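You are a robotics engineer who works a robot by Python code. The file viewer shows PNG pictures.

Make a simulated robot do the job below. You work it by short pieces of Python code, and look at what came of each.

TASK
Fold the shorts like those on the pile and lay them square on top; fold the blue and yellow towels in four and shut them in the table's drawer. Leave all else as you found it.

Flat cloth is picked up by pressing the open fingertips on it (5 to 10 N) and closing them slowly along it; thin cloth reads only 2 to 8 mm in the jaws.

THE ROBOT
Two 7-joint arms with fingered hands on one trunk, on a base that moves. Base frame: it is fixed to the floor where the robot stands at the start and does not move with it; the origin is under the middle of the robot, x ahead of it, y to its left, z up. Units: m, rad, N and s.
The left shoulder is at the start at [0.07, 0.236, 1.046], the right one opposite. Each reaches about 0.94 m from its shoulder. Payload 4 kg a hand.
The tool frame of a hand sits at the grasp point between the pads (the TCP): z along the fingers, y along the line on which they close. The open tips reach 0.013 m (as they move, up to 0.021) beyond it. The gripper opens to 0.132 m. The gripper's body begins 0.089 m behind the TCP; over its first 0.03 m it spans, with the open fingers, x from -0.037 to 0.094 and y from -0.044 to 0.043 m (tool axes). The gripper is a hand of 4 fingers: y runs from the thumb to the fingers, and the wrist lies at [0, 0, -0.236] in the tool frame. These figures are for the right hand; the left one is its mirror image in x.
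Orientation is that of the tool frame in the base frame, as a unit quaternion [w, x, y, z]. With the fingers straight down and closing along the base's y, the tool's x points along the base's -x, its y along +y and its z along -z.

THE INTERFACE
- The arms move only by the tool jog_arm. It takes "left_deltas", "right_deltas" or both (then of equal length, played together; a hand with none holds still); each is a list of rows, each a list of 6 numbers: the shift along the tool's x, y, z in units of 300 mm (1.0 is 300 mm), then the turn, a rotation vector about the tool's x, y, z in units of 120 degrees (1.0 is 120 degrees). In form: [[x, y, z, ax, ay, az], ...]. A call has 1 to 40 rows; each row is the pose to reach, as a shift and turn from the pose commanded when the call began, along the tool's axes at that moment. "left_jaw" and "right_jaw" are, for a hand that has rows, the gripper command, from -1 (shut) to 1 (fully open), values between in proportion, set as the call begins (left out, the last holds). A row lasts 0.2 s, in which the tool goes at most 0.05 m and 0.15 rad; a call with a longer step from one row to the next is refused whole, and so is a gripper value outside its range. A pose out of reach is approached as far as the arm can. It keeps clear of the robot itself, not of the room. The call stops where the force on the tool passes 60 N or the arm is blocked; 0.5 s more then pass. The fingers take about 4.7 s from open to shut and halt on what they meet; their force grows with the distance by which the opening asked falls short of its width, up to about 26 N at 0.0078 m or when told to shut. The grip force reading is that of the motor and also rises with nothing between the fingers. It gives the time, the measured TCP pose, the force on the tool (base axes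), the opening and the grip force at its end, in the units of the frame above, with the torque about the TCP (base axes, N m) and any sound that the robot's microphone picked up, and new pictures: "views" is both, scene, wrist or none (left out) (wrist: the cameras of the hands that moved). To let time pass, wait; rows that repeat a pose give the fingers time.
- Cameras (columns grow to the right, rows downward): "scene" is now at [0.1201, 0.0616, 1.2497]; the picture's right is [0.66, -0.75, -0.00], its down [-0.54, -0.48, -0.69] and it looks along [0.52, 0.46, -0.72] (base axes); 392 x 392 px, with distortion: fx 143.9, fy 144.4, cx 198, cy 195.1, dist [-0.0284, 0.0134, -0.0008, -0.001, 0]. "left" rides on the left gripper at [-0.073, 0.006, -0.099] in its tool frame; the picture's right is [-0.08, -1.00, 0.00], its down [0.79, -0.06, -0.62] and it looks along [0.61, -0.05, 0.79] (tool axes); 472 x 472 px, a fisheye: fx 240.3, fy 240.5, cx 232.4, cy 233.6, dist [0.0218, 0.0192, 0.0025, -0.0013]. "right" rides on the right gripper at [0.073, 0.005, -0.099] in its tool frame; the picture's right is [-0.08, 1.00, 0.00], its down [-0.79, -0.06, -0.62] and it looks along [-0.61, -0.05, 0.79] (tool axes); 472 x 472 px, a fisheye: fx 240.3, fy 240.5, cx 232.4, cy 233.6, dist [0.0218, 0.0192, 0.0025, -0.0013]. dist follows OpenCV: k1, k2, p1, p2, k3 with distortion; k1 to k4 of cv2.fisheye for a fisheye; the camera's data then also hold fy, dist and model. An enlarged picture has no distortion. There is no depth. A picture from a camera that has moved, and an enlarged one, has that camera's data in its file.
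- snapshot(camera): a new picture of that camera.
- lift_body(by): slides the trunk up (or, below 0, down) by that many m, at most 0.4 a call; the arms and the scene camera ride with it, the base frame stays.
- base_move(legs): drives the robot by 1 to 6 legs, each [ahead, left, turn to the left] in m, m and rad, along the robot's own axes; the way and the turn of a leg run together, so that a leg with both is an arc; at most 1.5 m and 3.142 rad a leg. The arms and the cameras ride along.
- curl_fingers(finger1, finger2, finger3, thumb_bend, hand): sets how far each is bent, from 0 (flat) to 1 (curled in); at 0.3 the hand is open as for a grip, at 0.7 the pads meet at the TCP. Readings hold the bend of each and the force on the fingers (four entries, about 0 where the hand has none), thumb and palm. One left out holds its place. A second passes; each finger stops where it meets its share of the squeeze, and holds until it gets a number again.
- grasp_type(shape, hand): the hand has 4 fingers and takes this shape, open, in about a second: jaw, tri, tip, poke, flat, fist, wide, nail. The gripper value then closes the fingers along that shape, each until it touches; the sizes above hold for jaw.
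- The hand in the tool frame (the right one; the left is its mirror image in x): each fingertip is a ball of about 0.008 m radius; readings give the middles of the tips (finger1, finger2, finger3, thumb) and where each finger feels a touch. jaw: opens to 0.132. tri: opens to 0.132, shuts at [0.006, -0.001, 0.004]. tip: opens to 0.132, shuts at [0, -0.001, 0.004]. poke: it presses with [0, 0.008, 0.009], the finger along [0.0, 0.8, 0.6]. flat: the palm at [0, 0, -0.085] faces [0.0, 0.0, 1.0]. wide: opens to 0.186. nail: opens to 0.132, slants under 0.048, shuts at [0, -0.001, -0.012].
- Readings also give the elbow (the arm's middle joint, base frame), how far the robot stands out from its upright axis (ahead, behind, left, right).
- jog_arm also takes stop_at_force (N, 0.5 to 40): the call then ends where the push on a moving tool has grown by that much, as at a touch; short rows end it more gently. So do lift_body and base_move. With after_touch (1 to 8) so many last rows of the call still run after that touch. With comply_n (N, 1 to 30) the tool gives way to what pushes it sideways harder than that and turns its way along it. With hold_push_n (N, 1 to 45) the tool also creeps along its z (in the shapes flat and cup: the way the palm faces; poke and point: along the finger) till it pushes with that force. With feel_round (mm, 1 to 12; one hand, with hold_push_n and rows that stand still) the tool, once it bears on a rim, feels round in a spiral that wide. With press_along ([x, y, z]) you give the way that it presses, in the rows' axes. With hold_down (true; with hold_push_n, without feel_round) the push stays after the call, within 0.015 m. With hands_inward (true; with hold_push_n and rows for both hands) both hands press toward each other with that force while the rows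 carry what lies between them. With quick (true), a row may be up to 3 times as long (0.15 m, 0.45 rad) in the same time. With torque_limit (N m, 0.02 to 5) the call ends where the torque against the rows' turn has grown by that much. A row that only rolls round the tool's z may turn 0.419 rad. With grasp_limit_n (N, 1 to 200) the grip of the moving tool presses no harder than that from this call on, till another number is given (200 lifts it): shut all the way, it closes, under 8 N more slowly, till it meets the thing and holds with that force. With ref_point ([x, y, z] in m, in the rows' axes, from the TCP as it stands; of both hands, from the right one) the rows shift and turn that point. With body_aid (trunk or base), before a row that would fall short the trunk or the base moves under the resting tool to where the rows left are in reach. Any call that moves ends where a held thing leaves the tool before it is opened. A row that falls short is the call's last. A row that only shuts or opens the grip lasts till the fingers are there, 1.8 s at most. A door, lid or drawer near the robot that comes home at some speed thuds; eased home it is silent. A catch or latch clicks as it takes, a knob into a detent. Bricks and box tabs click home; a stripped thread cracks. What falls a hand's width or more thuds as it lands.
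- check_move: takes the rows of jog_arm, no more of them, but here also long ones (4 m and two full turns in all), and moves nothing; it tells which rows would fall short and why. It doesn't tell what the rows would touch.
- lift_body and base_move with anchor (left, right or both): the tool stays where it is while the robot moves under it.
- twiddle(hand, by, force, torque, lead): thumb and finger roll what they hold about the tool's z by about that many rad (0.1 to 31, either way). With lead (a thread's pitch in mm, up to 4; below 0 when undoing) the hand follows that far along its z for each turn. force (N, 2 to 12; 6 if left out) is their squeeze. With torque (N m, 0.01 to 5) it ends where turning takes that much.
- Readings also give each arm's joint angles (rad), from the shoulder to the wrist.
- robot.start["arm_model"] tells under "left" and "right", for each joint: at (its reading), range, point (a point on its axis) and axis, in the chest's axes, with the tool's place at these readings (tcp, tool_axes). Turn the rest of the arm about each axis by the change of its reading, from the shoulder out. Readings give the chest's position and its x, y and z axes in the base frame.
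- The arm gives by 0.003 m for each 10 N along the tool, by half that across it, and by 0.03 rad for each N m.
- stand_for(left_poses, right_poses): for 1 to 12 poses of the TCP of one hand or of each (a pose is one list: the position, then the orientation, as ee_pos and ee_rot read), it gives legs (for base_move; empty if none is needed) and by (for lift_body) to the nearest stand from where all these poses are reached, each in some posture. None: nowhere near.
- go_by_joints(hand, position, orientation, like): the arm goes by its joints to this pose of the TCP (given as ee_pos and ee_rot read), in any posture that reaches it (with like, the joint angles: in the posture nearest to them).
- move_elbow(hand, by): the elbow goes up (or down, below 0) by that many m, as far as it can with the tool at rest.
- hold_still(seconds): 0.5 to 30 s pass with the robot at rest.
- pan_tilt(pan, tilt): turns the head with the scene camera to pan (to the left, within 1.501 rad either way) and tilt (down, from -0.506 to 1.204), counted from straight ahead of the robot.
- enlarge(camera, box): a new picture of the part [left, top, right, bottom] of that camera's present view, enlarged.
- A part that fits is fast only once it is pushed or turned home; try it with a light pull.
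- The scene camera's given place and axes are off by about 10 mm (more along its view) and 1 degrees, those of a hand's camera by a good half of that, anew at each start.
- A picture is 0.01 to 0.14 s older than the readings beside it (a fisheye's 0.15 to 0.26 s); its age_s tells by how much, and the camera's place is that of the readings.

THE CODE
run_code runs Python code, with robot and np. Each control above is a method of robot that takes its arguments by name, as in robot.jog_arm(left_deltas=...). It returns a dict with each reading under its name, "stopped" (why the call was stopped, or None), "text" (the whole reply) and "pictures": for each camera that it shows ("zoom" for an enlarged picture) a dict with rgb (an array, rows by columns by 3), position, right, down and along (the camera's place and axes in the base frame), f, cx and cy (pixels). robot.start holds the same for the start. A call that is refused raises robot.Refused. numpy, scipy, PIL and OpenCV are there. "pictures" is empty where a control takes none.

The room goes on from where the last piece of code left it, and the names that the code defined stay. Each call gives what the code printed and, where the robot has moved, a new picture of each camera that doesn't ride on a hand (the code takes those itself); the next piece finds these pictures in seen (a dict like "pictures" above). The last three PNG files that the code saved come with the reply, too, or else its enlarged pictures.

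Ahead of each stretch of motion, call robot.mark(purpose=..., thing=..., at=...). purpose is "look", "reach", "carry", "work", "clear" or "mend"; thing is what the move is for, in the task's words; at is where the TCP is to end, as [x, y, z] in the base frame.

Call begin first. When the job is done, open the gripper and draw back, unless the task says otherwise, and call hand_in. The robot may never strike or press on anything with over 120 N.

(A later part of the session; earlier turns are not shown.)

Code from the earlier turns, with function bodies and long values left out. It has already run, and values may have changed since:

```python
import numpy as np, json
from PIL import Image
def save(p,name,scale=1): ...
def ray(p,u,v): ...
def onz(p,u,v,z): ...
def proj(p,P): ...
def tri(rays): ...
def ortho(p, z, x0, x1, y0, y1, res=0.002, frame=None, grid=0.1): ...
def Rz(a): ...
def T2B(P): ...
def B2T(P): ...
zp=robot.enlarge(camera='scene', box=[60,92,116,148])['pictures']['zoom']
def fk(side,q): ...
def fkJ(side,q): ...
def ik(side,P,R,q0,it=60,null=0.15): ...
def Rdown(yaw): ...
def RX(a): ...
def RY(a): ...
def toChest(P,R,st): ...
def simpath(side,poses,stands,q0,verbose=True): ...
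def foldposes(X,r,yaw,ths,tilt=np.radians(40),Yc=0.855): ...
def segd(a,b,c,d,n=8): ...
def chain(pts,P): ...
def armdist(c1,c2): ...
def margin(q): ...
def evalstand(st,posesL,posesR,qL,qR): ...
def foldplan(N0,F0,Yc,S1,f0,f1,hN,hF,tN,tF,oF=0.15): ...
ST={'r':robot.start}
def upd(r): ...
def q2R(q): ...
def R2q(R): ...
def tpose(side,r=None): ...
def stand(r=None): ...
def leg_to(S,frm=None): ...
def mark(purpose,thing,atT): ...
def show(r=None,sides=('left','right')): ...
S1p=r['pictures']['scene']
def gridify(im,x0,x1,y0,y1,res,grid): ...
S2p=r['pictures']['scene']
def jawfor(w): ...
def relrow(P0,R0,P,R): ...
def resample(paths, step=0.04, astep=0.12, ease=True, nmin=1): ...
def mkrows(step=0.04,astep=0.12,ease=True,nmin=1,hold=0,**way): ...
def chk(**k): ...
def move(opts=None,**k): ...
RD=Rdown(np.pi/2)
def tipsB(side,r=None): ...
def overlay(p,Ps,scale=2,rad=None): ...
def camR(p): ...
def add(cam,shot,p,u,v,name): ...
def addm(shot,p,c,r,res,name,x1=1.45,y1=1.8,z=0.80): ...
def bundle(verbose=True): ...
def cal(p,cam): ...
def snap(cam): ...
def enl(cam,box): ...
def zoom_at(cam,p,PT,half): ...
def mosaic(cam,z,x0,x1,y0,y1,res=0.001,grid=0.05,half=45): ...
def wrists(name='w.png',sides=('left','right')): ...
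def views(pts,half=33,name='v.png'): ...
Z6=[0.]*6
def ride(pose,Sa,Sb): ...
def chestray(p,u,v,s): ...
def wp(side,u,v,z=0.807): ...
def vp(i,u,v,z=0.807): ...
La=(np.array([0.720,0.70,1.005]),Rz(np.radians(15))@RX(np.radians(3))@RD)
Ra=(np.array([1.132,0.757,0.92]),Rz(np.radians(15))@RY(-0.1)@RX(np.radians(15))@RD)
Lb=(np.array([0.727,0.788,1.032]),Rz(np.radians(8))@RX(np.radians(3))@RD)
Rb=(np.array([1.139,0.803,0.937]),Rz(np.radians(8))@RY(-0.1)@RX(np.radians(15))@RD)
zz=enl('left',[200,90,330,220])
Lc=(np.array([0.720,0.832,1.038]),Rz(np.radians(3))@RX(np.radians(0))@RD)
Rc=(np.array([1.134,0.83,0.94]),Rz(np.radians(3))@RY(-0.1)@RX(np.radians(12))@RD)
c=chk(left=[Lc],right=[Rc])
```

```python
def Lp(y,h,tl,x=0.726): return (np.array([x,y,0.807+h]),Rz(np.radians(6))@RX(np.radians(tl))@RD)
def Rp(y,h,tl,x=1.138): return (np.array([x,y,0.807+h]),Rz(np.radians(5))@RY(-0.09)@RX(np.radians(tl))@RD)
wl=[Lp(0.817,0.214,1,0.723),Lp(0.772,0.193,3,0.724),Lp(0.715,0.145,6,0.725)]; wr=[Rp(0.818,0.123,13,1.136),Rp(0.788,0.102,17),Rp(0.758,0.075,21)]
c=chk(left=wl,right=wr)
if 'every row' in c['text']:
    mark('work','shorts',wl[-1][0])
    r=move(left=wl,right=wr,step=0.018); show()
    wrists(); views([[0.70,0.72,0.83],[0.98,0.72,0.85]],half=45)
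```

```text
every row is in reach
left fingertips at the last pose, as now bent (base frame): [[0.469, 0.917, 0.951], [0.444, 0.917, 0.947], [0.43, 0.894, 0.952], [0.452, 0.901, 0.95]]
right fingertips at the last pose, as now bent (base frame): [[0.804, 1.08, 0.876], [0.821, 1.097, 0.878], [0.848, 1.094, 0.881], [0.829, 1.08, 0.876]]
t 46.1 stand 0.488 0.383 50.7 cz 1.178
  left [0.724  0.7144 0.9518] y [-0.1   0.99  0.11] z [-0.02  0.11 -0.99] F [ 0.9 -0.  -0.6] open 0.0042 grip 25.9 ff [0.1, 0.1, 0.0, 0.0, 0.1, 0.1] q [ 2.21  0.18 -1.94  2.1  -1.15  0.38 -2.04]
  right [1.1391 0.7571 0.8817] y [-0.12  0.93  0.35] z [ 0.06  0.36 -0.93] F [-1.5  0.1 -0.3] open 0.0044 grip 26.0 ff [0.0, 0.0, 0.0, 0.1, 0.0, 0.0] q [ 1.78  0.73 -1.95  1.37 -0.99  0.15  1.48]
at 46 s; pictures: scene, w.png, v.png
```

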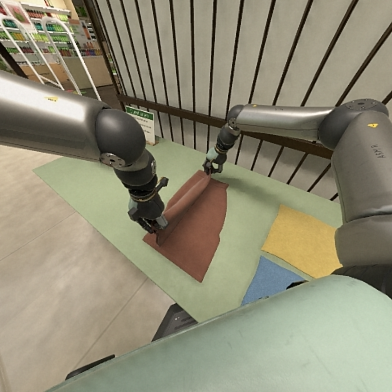

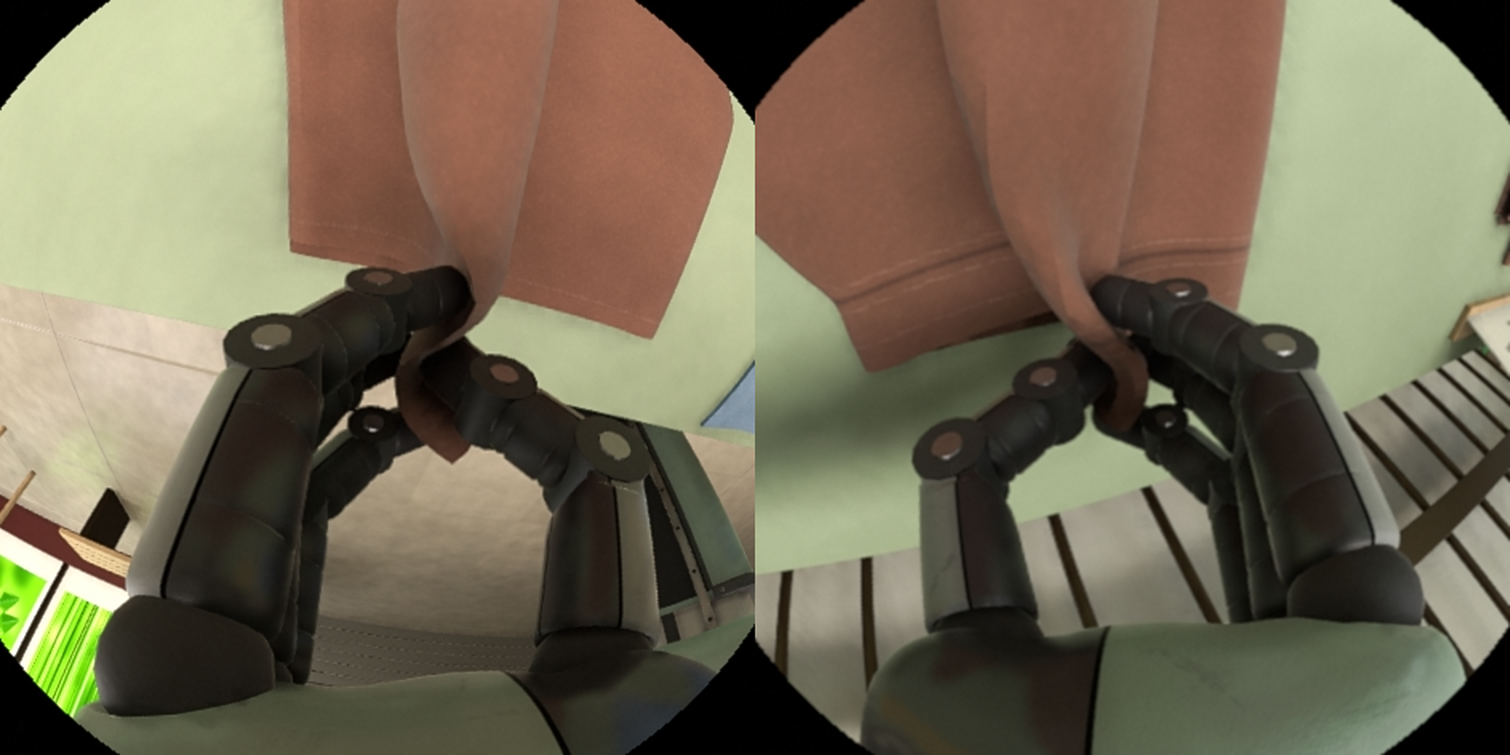

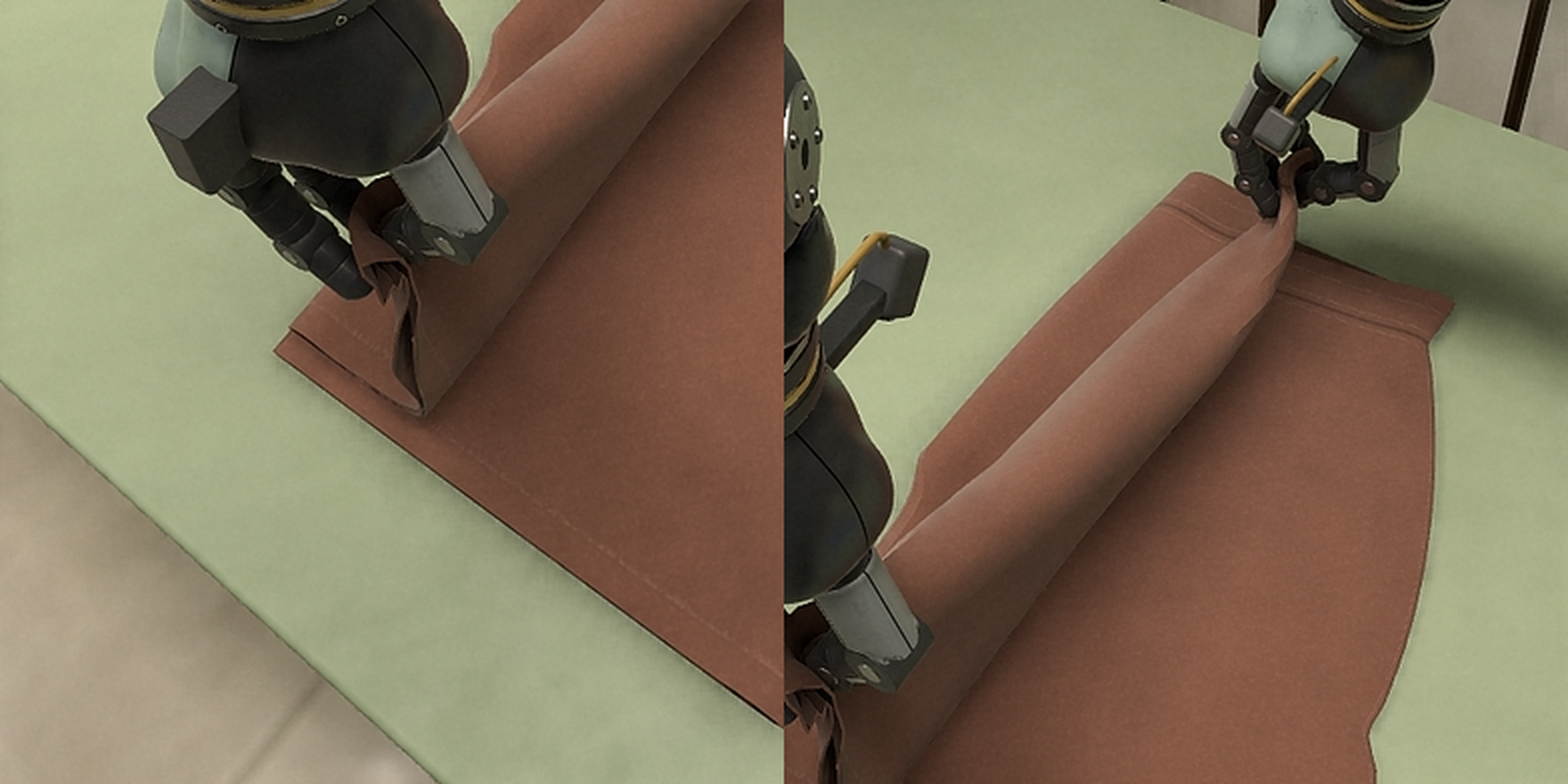

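```python
wl=[Lp(0.645,0.080,9,0.726),Lp(0.582,0.024,12,0.728)]; wr=[Rp(0.728,0.047,26,1.139),Rp(0.703,0.023,30,1.139)]
c=chk(left=wl,right=wr)
if 'every row' in c['text']:
    mark('work','shorts',wl[-1][0])
    r=move(left=wl,right=wr,step=0.022); show()
    wrists(); views([[0.70,0.62,0.83],[0.98,0.68,0.83]],half=45)
```

```text
every row is in reach
left fingertips at the last pose, as now bent (base frame): [[0.518, 0.793, 0.829], [0.492, 0.794, 0.826], [0.478, 0.77, 0.83], [0.499, 0.778, 0.828]]
right fingertips at the last pose, as now bent (base frame): [[0.821, 1.029, 0.824], [0.838, 1.047, 0.826], [0.865, 1.044, 0.827], [0.847, 1.03, 0.822]]
t 48.7 stand 0.488 0.383 50.7 cz 1.178
  left [0.7286 0.5817 0.8317] y [-0.1   0.97  0.2 ] z [-0.01  0.2  -0.98] F [2.  1.3 0.4] open 0.0042 grip 26.0 ff [0.0, 0.0, 0.1, 0.1, 0.1, 0.0] q [ 2.   -0.31 -1.96  2.06 -1.14  0.12 -1.61]
  right [1.1387 0.703  0.831 ] y [-0.11  0.86  0.5 ] z [ 0.03  0.51 -0.86] F [-2.3  0.1  0.3] open 0.0038 grip 26.2 ff [0.1, 0.0, 0.0, 0.1, 0.0, 0.1] q [ 1.65  1.   -1.93  1.59 -0.74  0.05  1.39]
at 49 s; pictures: scene, w.png, v.png
```

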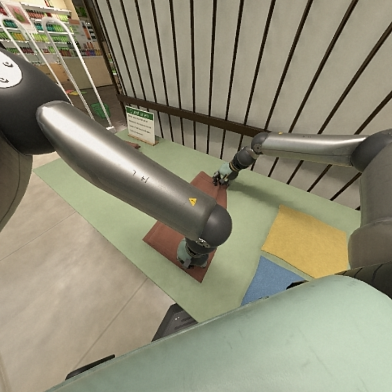

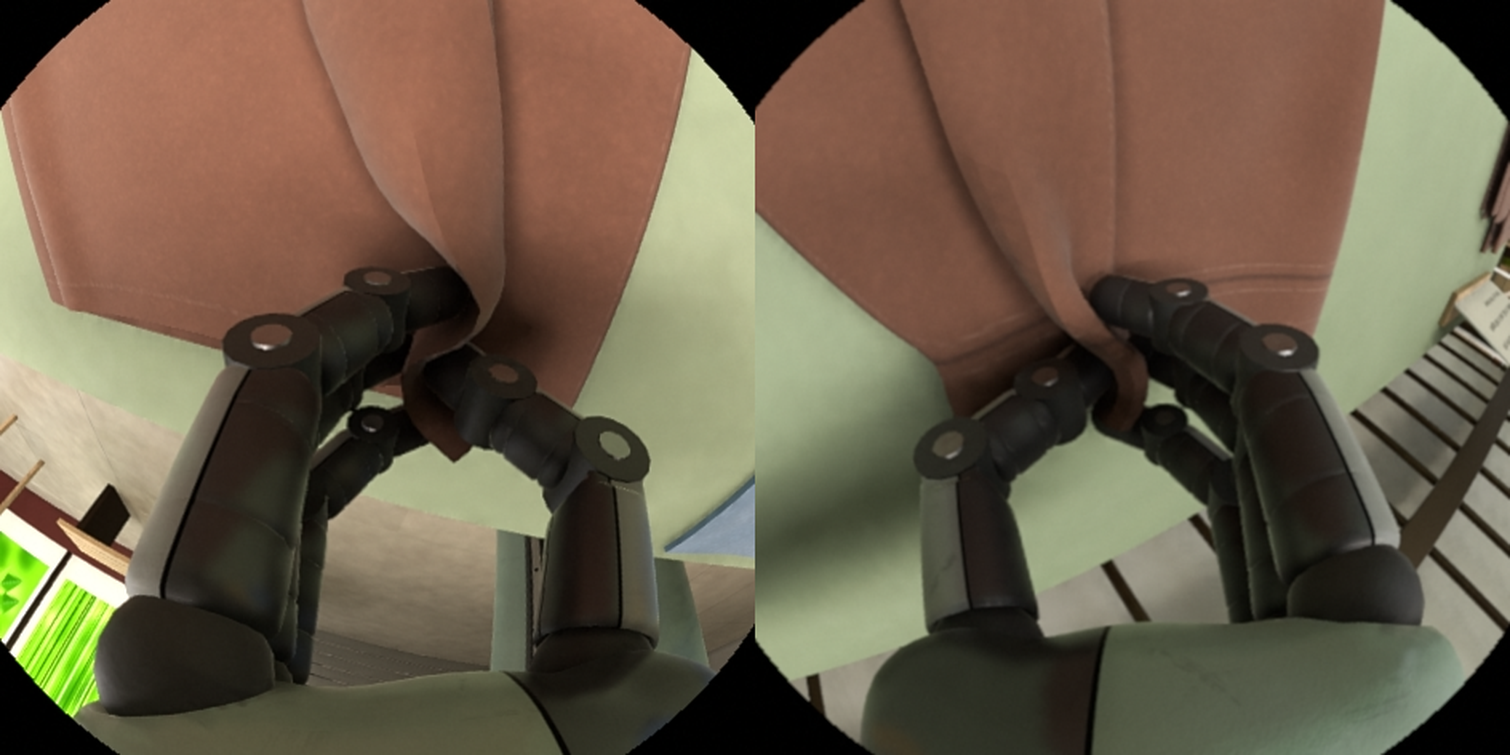

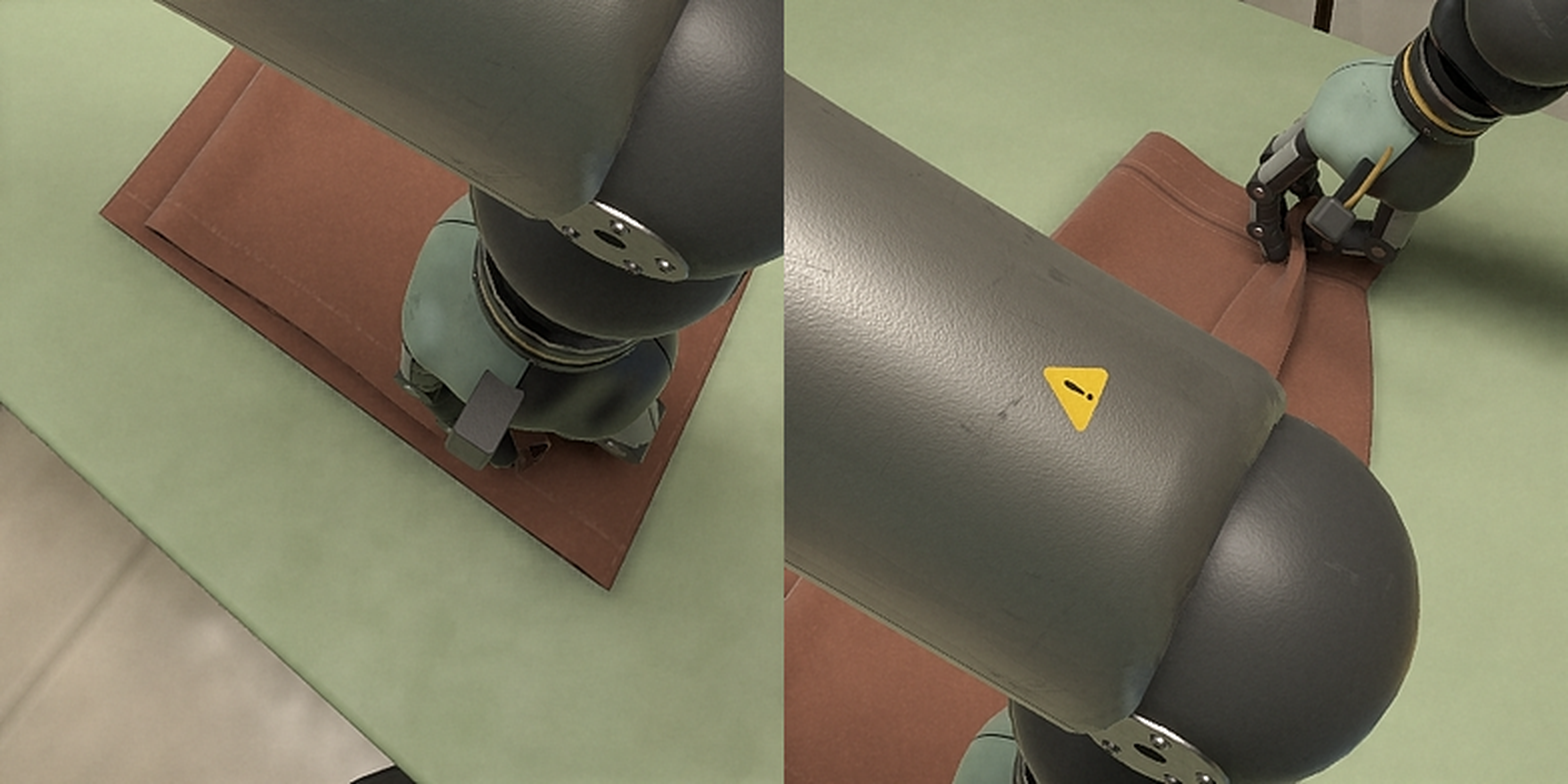

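```python
wl=[Lp(0.584,0.03,12,0.728)]; wr=[Rp(0.703,0.034,26,1.138)]
mark('clear','shorts',wl[-1][0])
r=move(left=wl,right=wr,nmin=5,hold=4,opts=dict(left_jaw=jawfor(0.05),right_jaw=jawfor(0.05))); show()
wrists(); views([[0.70,0.62,0.83],[0.98,0.68,0.83]],half=45)
```

```text
t 50.6 stand 0.488 0.383 50.7 cz 1.178
  left [0.7282 0.5844 0.8371] y [-0.1   0.97  0.21] z [-0.02  0.21 -0.98] F [ 0.1 -0.4 -0.1] open 0.0502 grip 0.1 ff [0.0, 0.0, 0.0, 0.0, 0.1, 0.0] q [ 2.01 -0.31 -1.95  2.07 -1.15  0.13 -1.62]
  right [1.1389 0.7031 0.8403] y [-0.12  0.89  0.43] z [ 0.04  0.44 -0.9 ] F [-0.4 -0.2 -0.1] open 0.0496 grip 0.2 ff [0.1, 0.0, 0.0, 0.1, 0.0, 0.1] q [ 1.69  0.95 -1.93  1.57 -0.85  0.05  1.42]
at 51 s; pictures: scene, w.png, v.png
```

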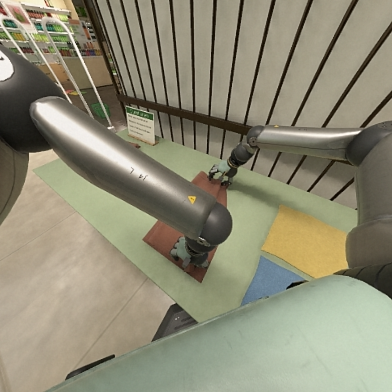

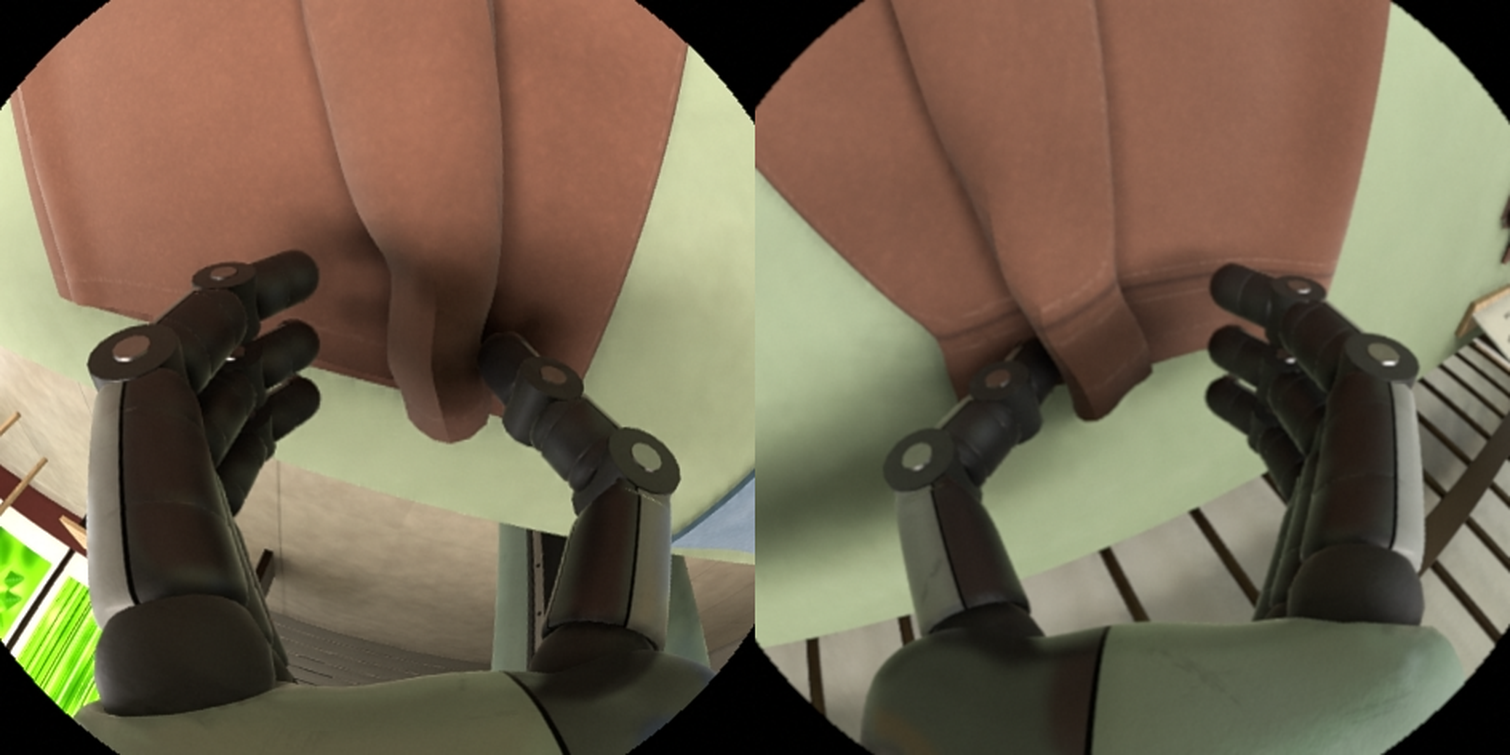

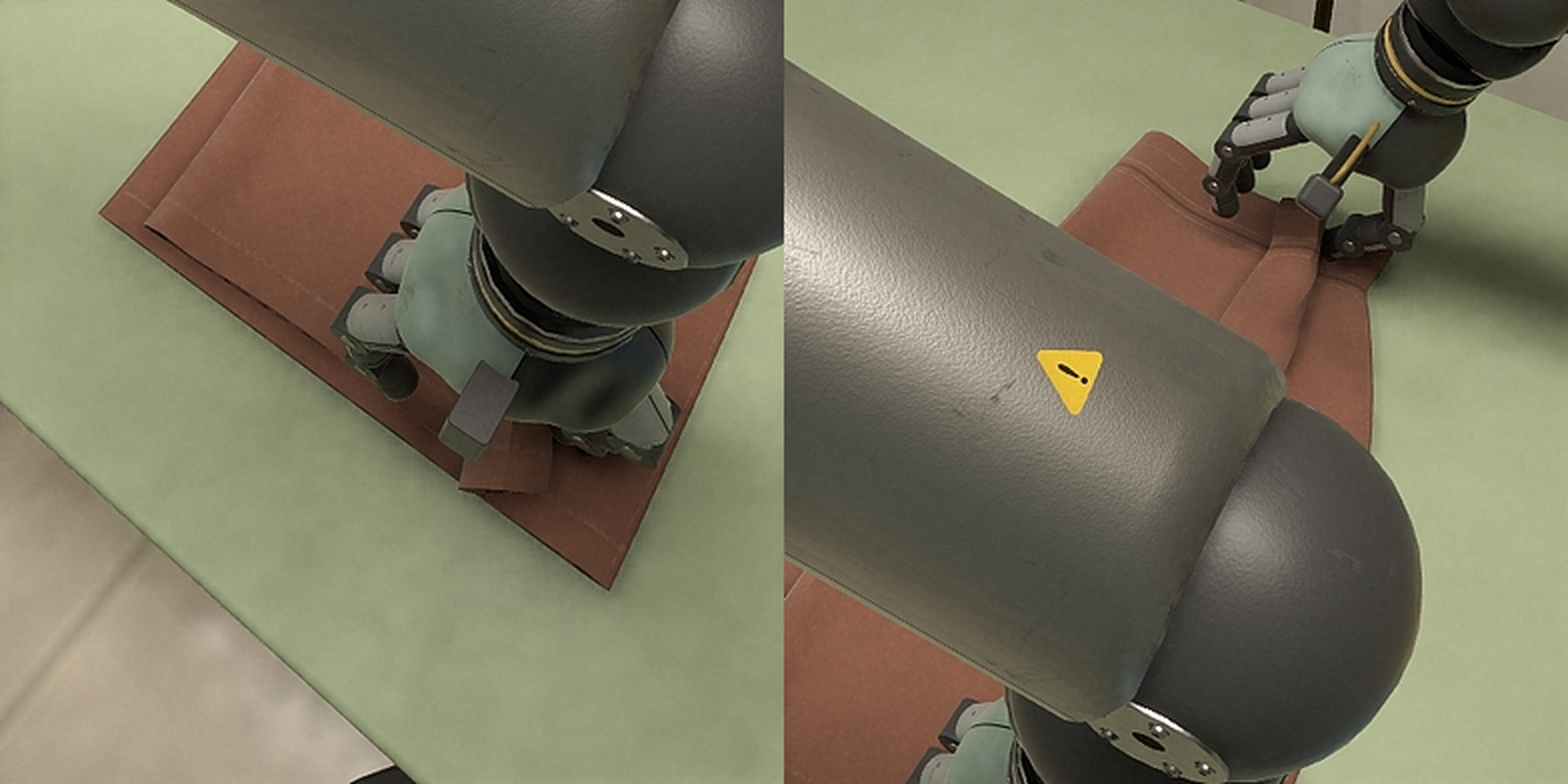

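```python
def wray(side,u,v):
    if side=='right' and u>755: u-=755.2
    return ray(ST['w'][side],u/1.6,v/1.6)
def vray(i,u,v): return ray(ST['v'][i],(u-784*i)/2,v/2)
def T3(*rs):
    P,e=tri(rs); return B2T(P).round(4),e
print('near tail corner',T3(wray('left',408,420),vray(0,459,489)))
print('far tail corner',T3(wray('right',1152,372),vray(1,1277,200)))
print('far tail band',T3(wray('right',1117,285),vray(1,1270,243)))
print('far loop band',T3(wray('right',1040,318),vray(1,1318,253)))
for z in (0.815,0.825):
  print(z,'tail edge',[wp('left',*uv,z) for uv in [(305,5),(325,115),(355,205),(388,258)]],[wp('right',*uv,z) for uv in [(1098,5),(1107,110),(1114,220),(1117,285)]])
  print(z,'loop',[wp('left',*uv,z) for uv in [(492,5),(500,130),(500,250)]],[wp('right',*uv,z) for uv in [(893,5),(935,120),(985,225)]])
print('inner corners',vp(0,100,213),vp(0,146,226,0.812))
print(B2T(tipsB('left')).round(3),B2T(tipsB('right')).round(3))
```

```text
near tail corner (array([0.6871, 0.5775, 0.82  ]), [0.0027, 0.0027])
far tail corner (array([1.1586, 0.719 , 0.8248]), [0.0017, 0.0017])
far tail band (array([1.1157, 0.701 , 0.8283]), [0.0002, 0.0002])
far loop band (array([1.1213, 0.6732, 0.8303]), [0.0021, 0.0021])
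0.815 tail edge [array([0.824, 0.635, 0.815]), array([0.791, 0.624, 0.815]), array([0.765, 0.61 , 0.815]), array([0.75 , 0.597, 0.815])] [array([1.033, 0.699, 0.815]), array([1.063, 0.702, 0.815]), array([1.099, 0.706, 0.815]), array([1.123, 0.708, 0.815])]
0.815 loop [array([0.831, 0.584, 0.815]), array([0.798, 0.574, 0.815]), array([0.763, 0.563, 0.815])] [array([1.032, 0.647, 0.815]), array([1.062, 0.655, 0.815]), array([1.094, 0.665, 0.815])]
0.825 tail edge [array([0.822, 0.631, 0.825]), array([0.792, 0.621, 0.825]), array([0.768, 0.608, 0.825]), array([0.754, 0.596, 0.825])] [array([1.035, 0.695, 0.825]), array([1.063, 0.698, 0.825]), array([1.095, 0.701, 0.825]), array([1.118, 0.703, 0.825])]
0.825 loop [array([0.828, 0.584, 0.825]), array([0.797, 0.575, 0.825]), array([0.766, 0.565, 0.825])] [array([1.034, 0.648, 0.825]), array([1.062, 0.654, 0.825]), array([1.091, 0.664, 0.825])]
inner corners [0.687 0.795 0.807] [0.694 0.769 0.812]
[[0.748 0.62  0.838]
 [0.724 0.617 0.839]
 [0.702 0.616 0.839]
 [0.73  0.551 0.826]] [[1.112 0.732 0.848]
 [1.136 0.734 0.85 ]
 [1.157 0.737 0.851]
 [1.144 0.674 0.821]]
at 51 s; pictures: none, as the robot has not moved
```

```python
def tippose(tip,R,off=(0,0.033,0.005)): return (np.array(tip)-R@np.array(off),R)
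def Rt(tl,yaw=5,out=0): return Rz(np.radians(yaw))@RY(-np.radians(out))@RX(np.radians(tl))@RD
wl=[tippose((0.724,0.617,0.8235),Rt(-2)),tippose((0.752,0.582,0.8235),Rt(-10)),tippose((0.78,0.548,0.83),Rt(-16)),tippose((0.79,0.51,0.842),Rt(-22))]
wr=[tippose((1.125,0.73,0.825),Rt(-2,5,2)),tippose((1.08,0.68,0.8245),Rt(-10,5,0)),tippose((1.04,0.63,0.83),Rt(-14,5,0)),tippose((1.02,0.575,0.842),Rt(-18,5,0))]
c=chk(left=wl,right=wr)
if 'every row' in c['text']:
    mark('work','shorts',wr[-1][0])
    r=move(left=wl,right=wr,step=0.018,astep=0.08); show()
    wrists(); views([[0.70,0.62,0.83],[0.98,0.68,0.83]],half=45)
```

```text
every row is in reach
left fingertips at the last pose, as now bent (base frame): [[0.596, 0.753, 0.841], [0.575, 0.743, 0.842], [0.554, 0.734, 0.842], [0.601, 0.686, 0.869]]
right fingertips at the last pose, as now bent (base frame): [[0.749, 0.872, 0.841], [0.77, 0.881, 0.842], [0.791, 0.89, 0.841], [0.797, 0.823, 0.864]]
t 55.0 stand 0.488 0.383 50.7 cz 1.177
  left [0.7923 0.4817 0.8589] y [-0.08  0.92 -0.38] z [ 0.03 -0.37 -0.93] F [-0.5  0.4 -0.2] open 0.0502 grip 0.1 ff [0.0, 0.0, 0.1, 0.0, 0.1, 0.0] q [ 1.8  -0.09 -1.86  1.93 -0.83  0.24 -1.86]
  right [1.022  0.5449 0.8568] y [-0.08  0.95 -0.31] z [ 0.03 -0.31 -0.95] F [ 0.2 -0.2  0.1] open 0.0496 grip 0.1 ff [0.0, 0.0, 0.1, 0.1, 0.0, 0.0] q [ 2.03  0.62 -2.33  1.83 -1.33  0.34  1.84]
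at 55 s; pictures: scene, w.png, v.png
```

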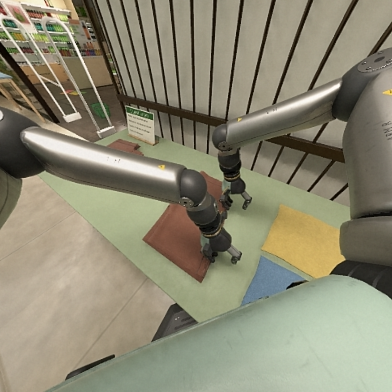

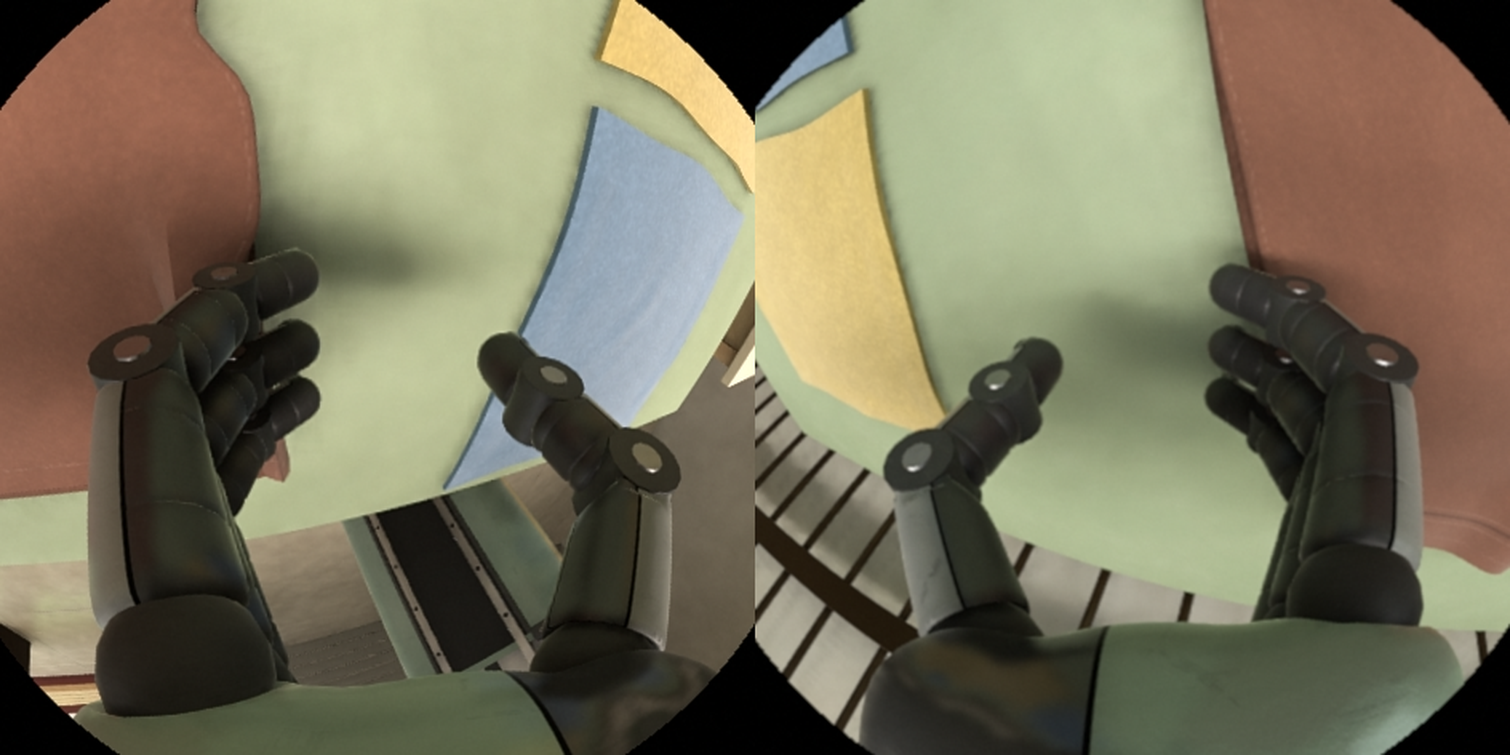

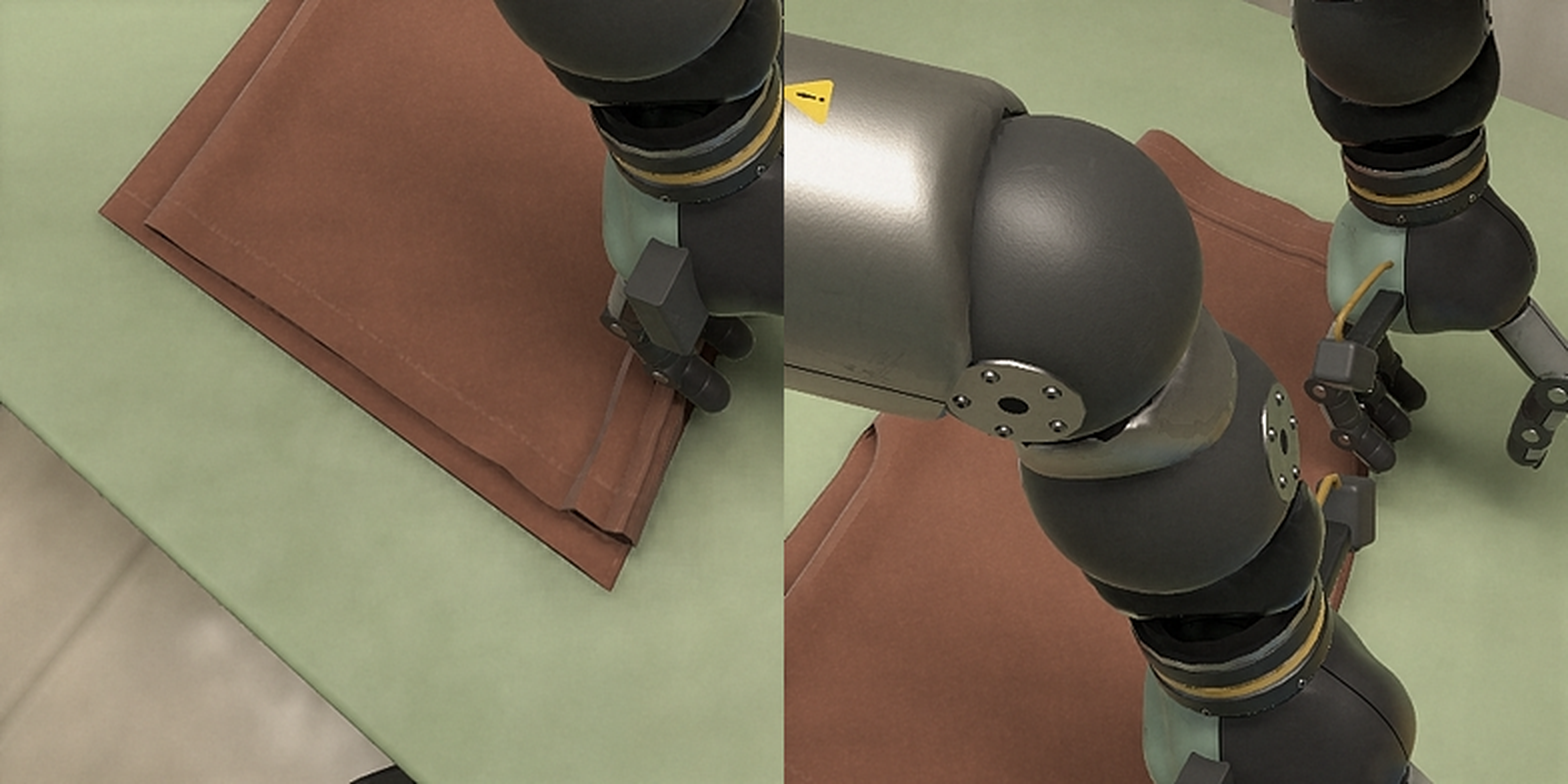

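```python
RB=Rdown(np.pi)
qa=np.array([1.8,0.5,-1.9,1.6,-1.1,0.3,-0.2])
for bx in (0.34,0.38,0.42):
  for cz in (1.18,1.26):
    st=(bx,0.685,0,cz)
    def both(X,z,tl): return (np.array([X,0.775,z]),RY(-np.radians(tl))@RB),(np.array([X,0.595,z]),RY(-np.radians(tl))@RB)
    ps=[both(0.928,0.82,0),both(0.95,1.06,0),both(1.13,1.06,10),both(1.05,0.97,35),both(0.96,0.88,60)]
    print(bx,cz,np.round(evalstand(st,[p[0] for p in ps],[p[1] for p in ps],qa,qa),3))
st=(0.38,0.685,0,1.18)
_=simpath('left',[p[0] for p in ps],[st]*5,qa)
print(ps[-1][0][1][:,2])
```

```text
0.34 1.18 [0.263 0.02  0.07 ]
0.34 1.26 [0.213 0.02  0.067]
0.38 1.18 [0.102 0.02  0.057]
0.38 1.26 [0.    0.069 0.102]
0.42 1.18 [0.    0.027 0.07 ]
0.42 1.26 [0.    0.194 0.131]
l [ 0.55  0.09 -0.36] [ 1.76  0.32 -2.01  1.57 -1.19  0.18 -0.33] err 0.000 0.00 elbow [0.4  0.32 0.05]
l [ 0.57  0.09 -0.12] [ 2.3   0.2  -2.17  1.45 -1.25  0.76 -0.41] err 0.000 0.00 elbow [0.34 0.28 0.22]
l [ 0.75  0.09 -0.12] [ 2.05 -0.2  -2.55  0.57 -0.98  1.14 -0.61] err 0.066 0.16 elbow [0.38 0.15 0.13]
l [ 0.67  0.09 -0.21] [ 1.92  0.41 -1.89  1.7  -1.18 -0.28 -0.3 ] err 0.000 0.00 elbow [0.38 0.34 0.1 ]
l [ 0.58  0.09 -0.3 ] [ 1.78  0.22 -2.2   2.1  -1.38 -1.1   0.48] err 0.000 0.00 elbow [0.41 0.29 0.05]
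[ 0.8660254  0.        -0.5      ]
at 55 s; pictures: none, as the robot has not moved
```

```python
mark('reach','shorts',[0.928,0.775,0.93])
upd(robot.lift_body(by=0.085))
upd(robot.pan_tilt(pan=0.25,tilt=0.9))
r=upd(robot.base_move(legs=[leg_to((0.42,0.685,0.))])); show()
Image.fromarray(mosaic('scene',0.81,0.6,1.35,0.4,1.75,res=0.0011,grid=0.05)).save('a.png')
```

```text
t 60.8 stand 0.425 0.686 -0.5 cz 1.263
  left [0.689  0.5066 0.9438] y [ 0.67  0.64 -0.37] z [-0.27 -0.26 -0.93] F [-0.2  0.4  0.6] open 0.0502 grip 0.0 ff [0.0, 0.1, 0.0, 0.0, 0.0, 0.0] q [ 1.81 -0.1  -1.86  1.93 -0.83  0.24 -1.86]
  right [0.8828 0.3673 0.9418] y [ 0.69  0.66 -0.31] z [-0.22 -0.22 -0.95] F [-0.1 -0.5 -0.2] open 0.0496 grip 0.1 ff [0.0, 0.0, 0.0, 0.0, 0.1, 0.1] q [ 2.03  0.62 -2.33  1.83 -1.33  0.33  1.84]
at 61 s; pictures: scene, a.png
```

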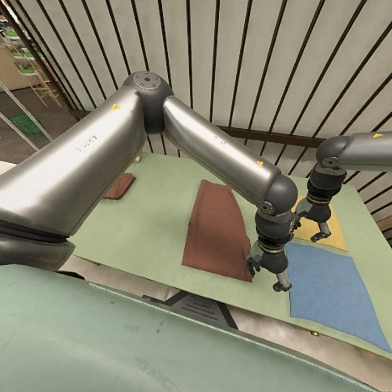

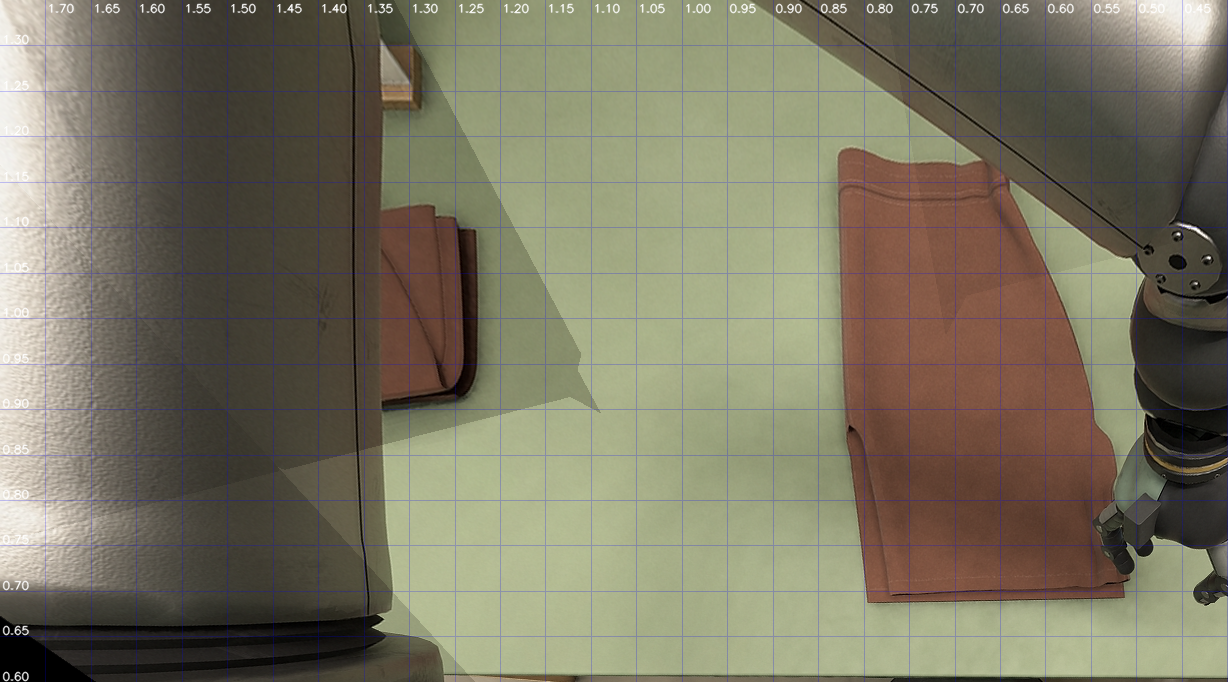

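```python
XM=0.925; YL=0.771; YR=0.597
wl=[((XM-0.02,YL-0.005,0.90),Rdown(np.radians(165))),((XM,YL,0.845),RB)]; wr=[((XM-0.003,YR-0.02,0.90),Rdown(np.radians(165))),((XM,YR,0.845),RB)]
c=chk(left=wl,right=wr)
if 'every row' in c['text']:
    mark('reach','shorts',[XM,YL,0.825])
    r=move(left=wl,right=wr,opts=dict(left_jaw=jawfor(0.095),right_jaw=jawfor(0.095))); show()
    wrists(); views([[0.92,0.68,0.83],[1.0,1.4,0.83]],half=45)
```

```text
every row is in reach
left fingertips at the last pose, as now bent (base frame): [[0.577, 1.046, 0.839], [0.585, 1.024, 0.84], [0.593, 1.003, 0.84], [0.649, 1.047, 0.841]]
right fingertips at the last pose, as now bent (base frame): [[0.651, 0.838, 0.839], [0.643, 0.86, 0.839], [0.636, 0.882, 0.838], [0.706, 0.882, 0.84]]
t 66.5 stand 0.425 0.686 -0.5 cz 1.263
  left [0.9253 0.7717 0.8454] y [-1.  0. -0.] z [ 0.  0. -1.] F [-0.2 -0.5  0.1] open 0.0933 grip 0.1 ff [0.0, 0.0, 0.1, 0.0, 0.1, 0.0] q [ 1.64  0.37 -2.    1.71 -1.16  0.   -0.24]
  right [0.9257 0.597  0.8443] y [-1. -0. -0.] z [ 0.   -0.01 -1.  ] F [-0.  -0.1  0.4] open 0.0939 grip 0.0 ff [0.1, 0.0, 0.0, 0.0, 0.0, 0.0] q [ 1.8   0.24 -2.24  1.72 -0.94  0.13 -0.14]
at 67 s; pictures: scene, w.png, v.png
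```

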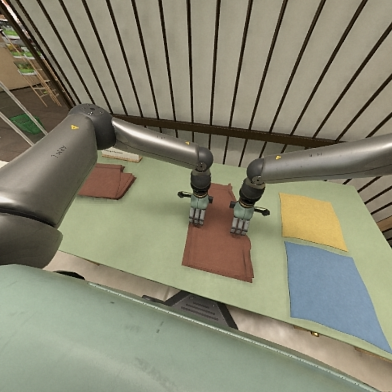

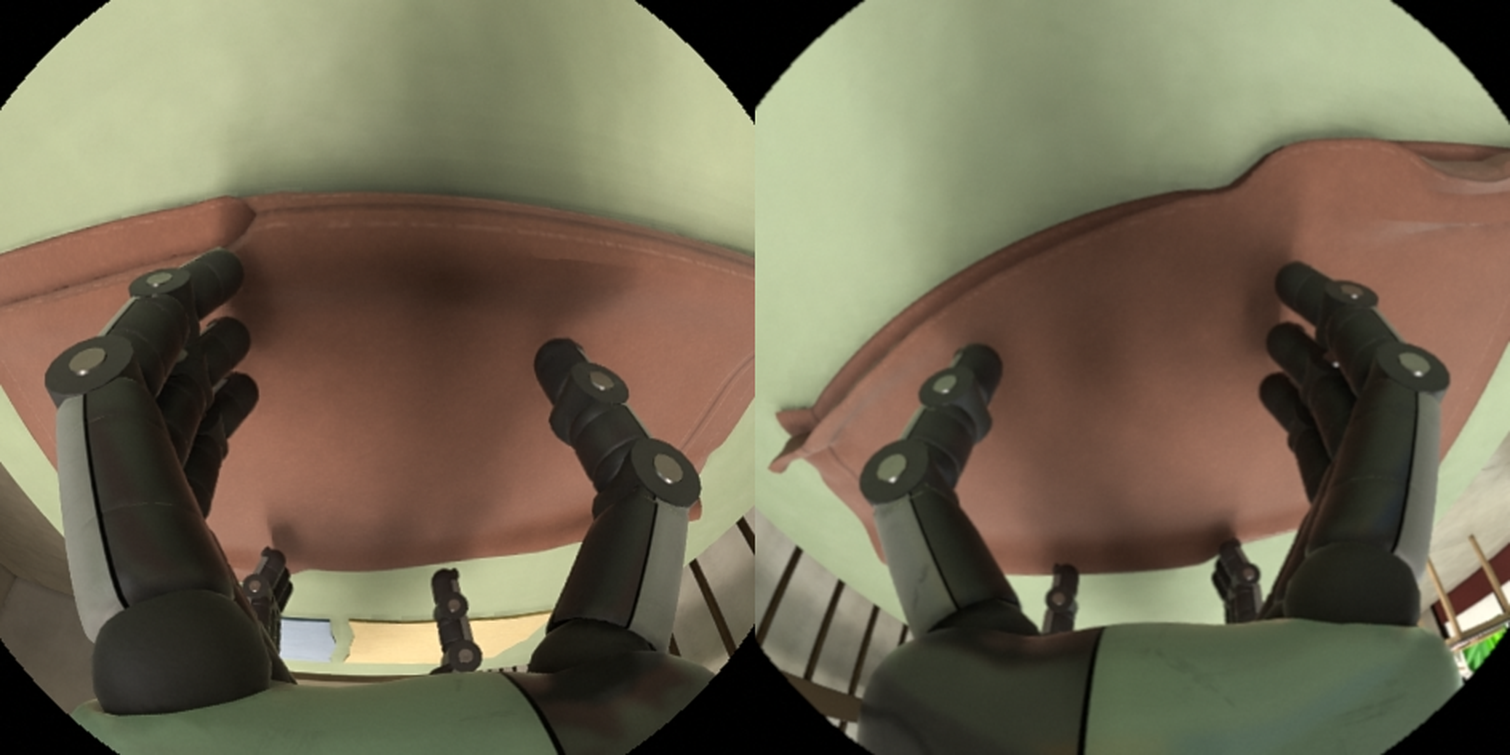

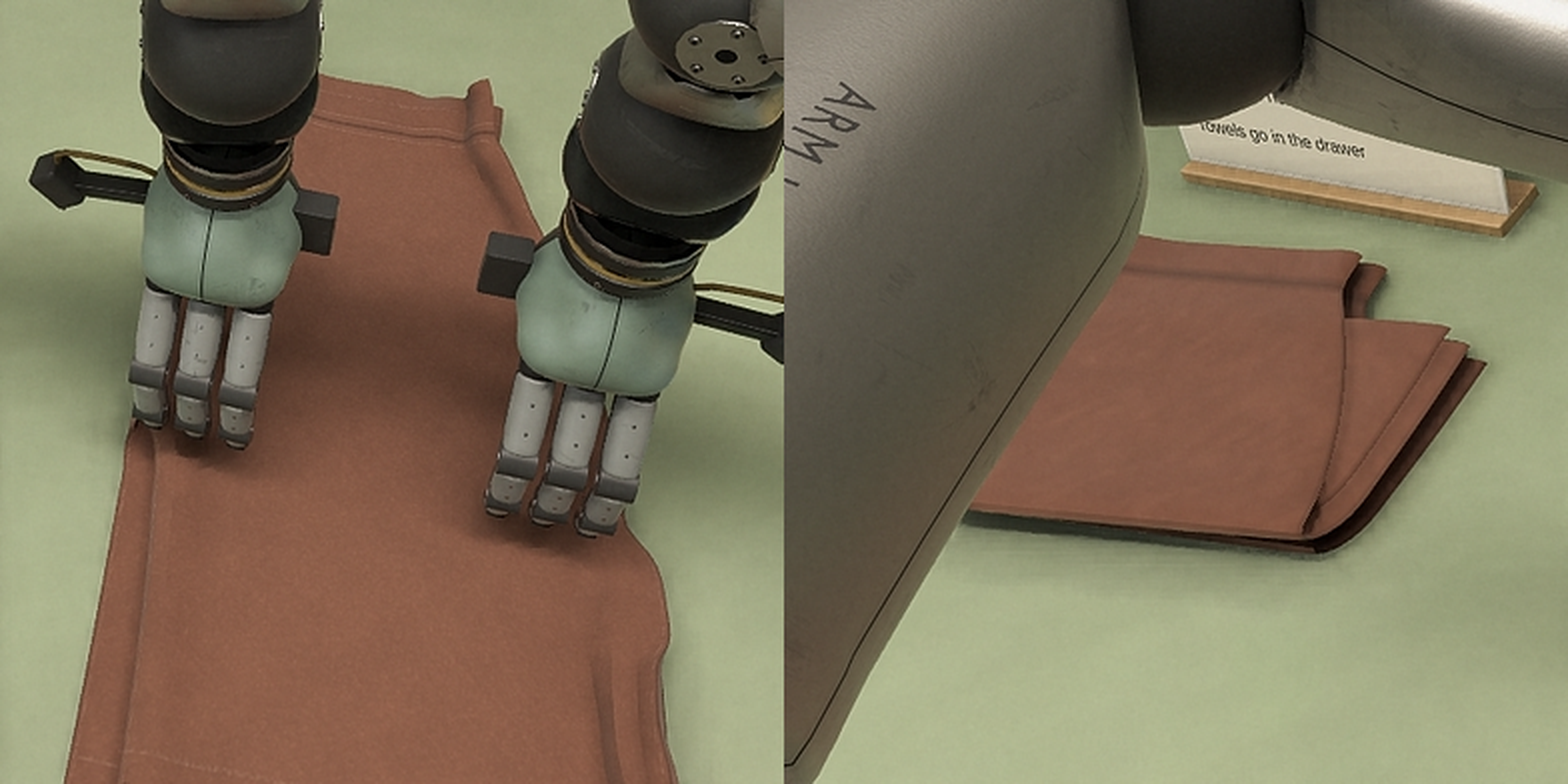

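```python
zpc=cal(zp,'scene')
def mray(p,c,r,res,x1=1.45,y1=1.8,z=0.80):
    Pp=T2B([x1-r*res,y1-c*res,z]); d=Pp-p['position']; d=camR(p).T@d; q=cal(p,'scene'); d=camR(q)@d; return q['position'],d/np.linalg.norm(d)
for n,a,b in [('band R top',(1360,254),(785,362)),('band R 2nd',(1386,267),(822,397)),('hem top',(1451,327),(853,419)),('hem low',(1487,363),(900,476)),('fold R',(1302,532),(540,540)),('fold R low',(1318,548),(558,585))]:
    print(n,T3(vray(1,*a),ray(zpc,b[0]/2.5,b[1]/2.5)))
print('near L',T3(ray(zpc,56/2.5,487/2.5),mray(S2p,176,420,.0013),mray(S1p,135,350,.0015)))
print('far L',T3(ray(zpc,492/2.5,328/2.5),mray(S1p,118,168,.0015)))
```

```text
band R top (array([1.1676, 1.3701, 0.8244]), [0.0005, 0.0005])
band R 2nd (array([1.1749, 1.3608, 0.807 ]), [0.0015, 0.0015])
hem top (array([1.1082, 1.2573, 0.8264]), [0.0017, 0.0017])
hem low (array([1.0998, 1.2306, 0.8052]), [0.0009, 0.0009])
fold R (array([0.9153, 1.2449, 0.8298]), [0.0008, 0.0008])
fold R low (array([0.9158, 1.2455, 0.8105]), [0.0011, 0.0011])
near L (array([0.8821, 1.5197, 0.829 ]), [0.002, 0.0024, 0.0014])
far L (array([1.1425, 1.5553, 0.8277]), [0.0005, 0.0005])
at 67 s; pictures: none, as the robot has not moved
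```

```python
XM=0.912; YL=0.769; YR=0.595
a=mkrows(left=[((XM,YL,0.832),RB)],right=[((XM,YR,0.832),RB)],nmin=2,hold=7)
r=upd(robot.jog_arm(**a,hold_push_n=8)); show()
r=upd(robot.jog_arm(left_deltas=[Z6]*12,right_deltas=[Z6]*12,left_jaw=-1,right_jaw=-1,hold_push_n=8)); show()
wrists(); views([[0.92,0.68,0.83]],half=60)
```

```text
t 68.8 stand 0.425 0.686 -0.5 cz 1.263
  left [0.9118 0.7688 0.8197] y [-1.   -0.01  0.01] z [-0.01 -0.   -1.  ] F [-0.2  0.9  8.8] open 0.0956 grip 0.1 ff [0.1, 0.0, 0.0, 0.1, 0.0, 0.0] q [ 1.59  0.36 -2.02  1.7  -1.13 -0.03 -0.23]
  right [0.912  0.5956 0.8199] y [-1. -0.  0.] z [-0.  0. -1.] F [-0.2 -1.1  8. ] open 0.0946 grip 0.1 ff [0.1, 0.1, 0.0, 0.0, 0.1, 0.1] q [ 1.74  0.25 -2.26  1.73 -0.91  0.08 -0.14]
t 76.2 stand 0.425 0.686 -0.5 cz 1.263
  left [0.9126 0.7671 0.8202] y [-1.   -0.01 -0.  ] z [ 0. -0. -1.] F [ 0.2 -2.7  7.6] open 0.0103 grip 26.0 ff [0.1, 0.1, 0.0, 0.1, 0.0, 0.1] q [ 1.59  0.36 -2.01  1.71 -1.13 -0.05 -0.22]
  right [0.9123 0.5965 0.8206] y [-1. -0. -0.] z [ 0.    0.01 -1.  ] F [0.5 2.  7.9] open 0.0051 grip 26.6 ff [0.0, 0.0, 0.0, 0.0, 0.0, 0.1] q [ 1.74  0.25 -2.25  1.73 -0.91  0.07 -0.14]
at 76 s; pictures: scene, w.png, v.png
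```

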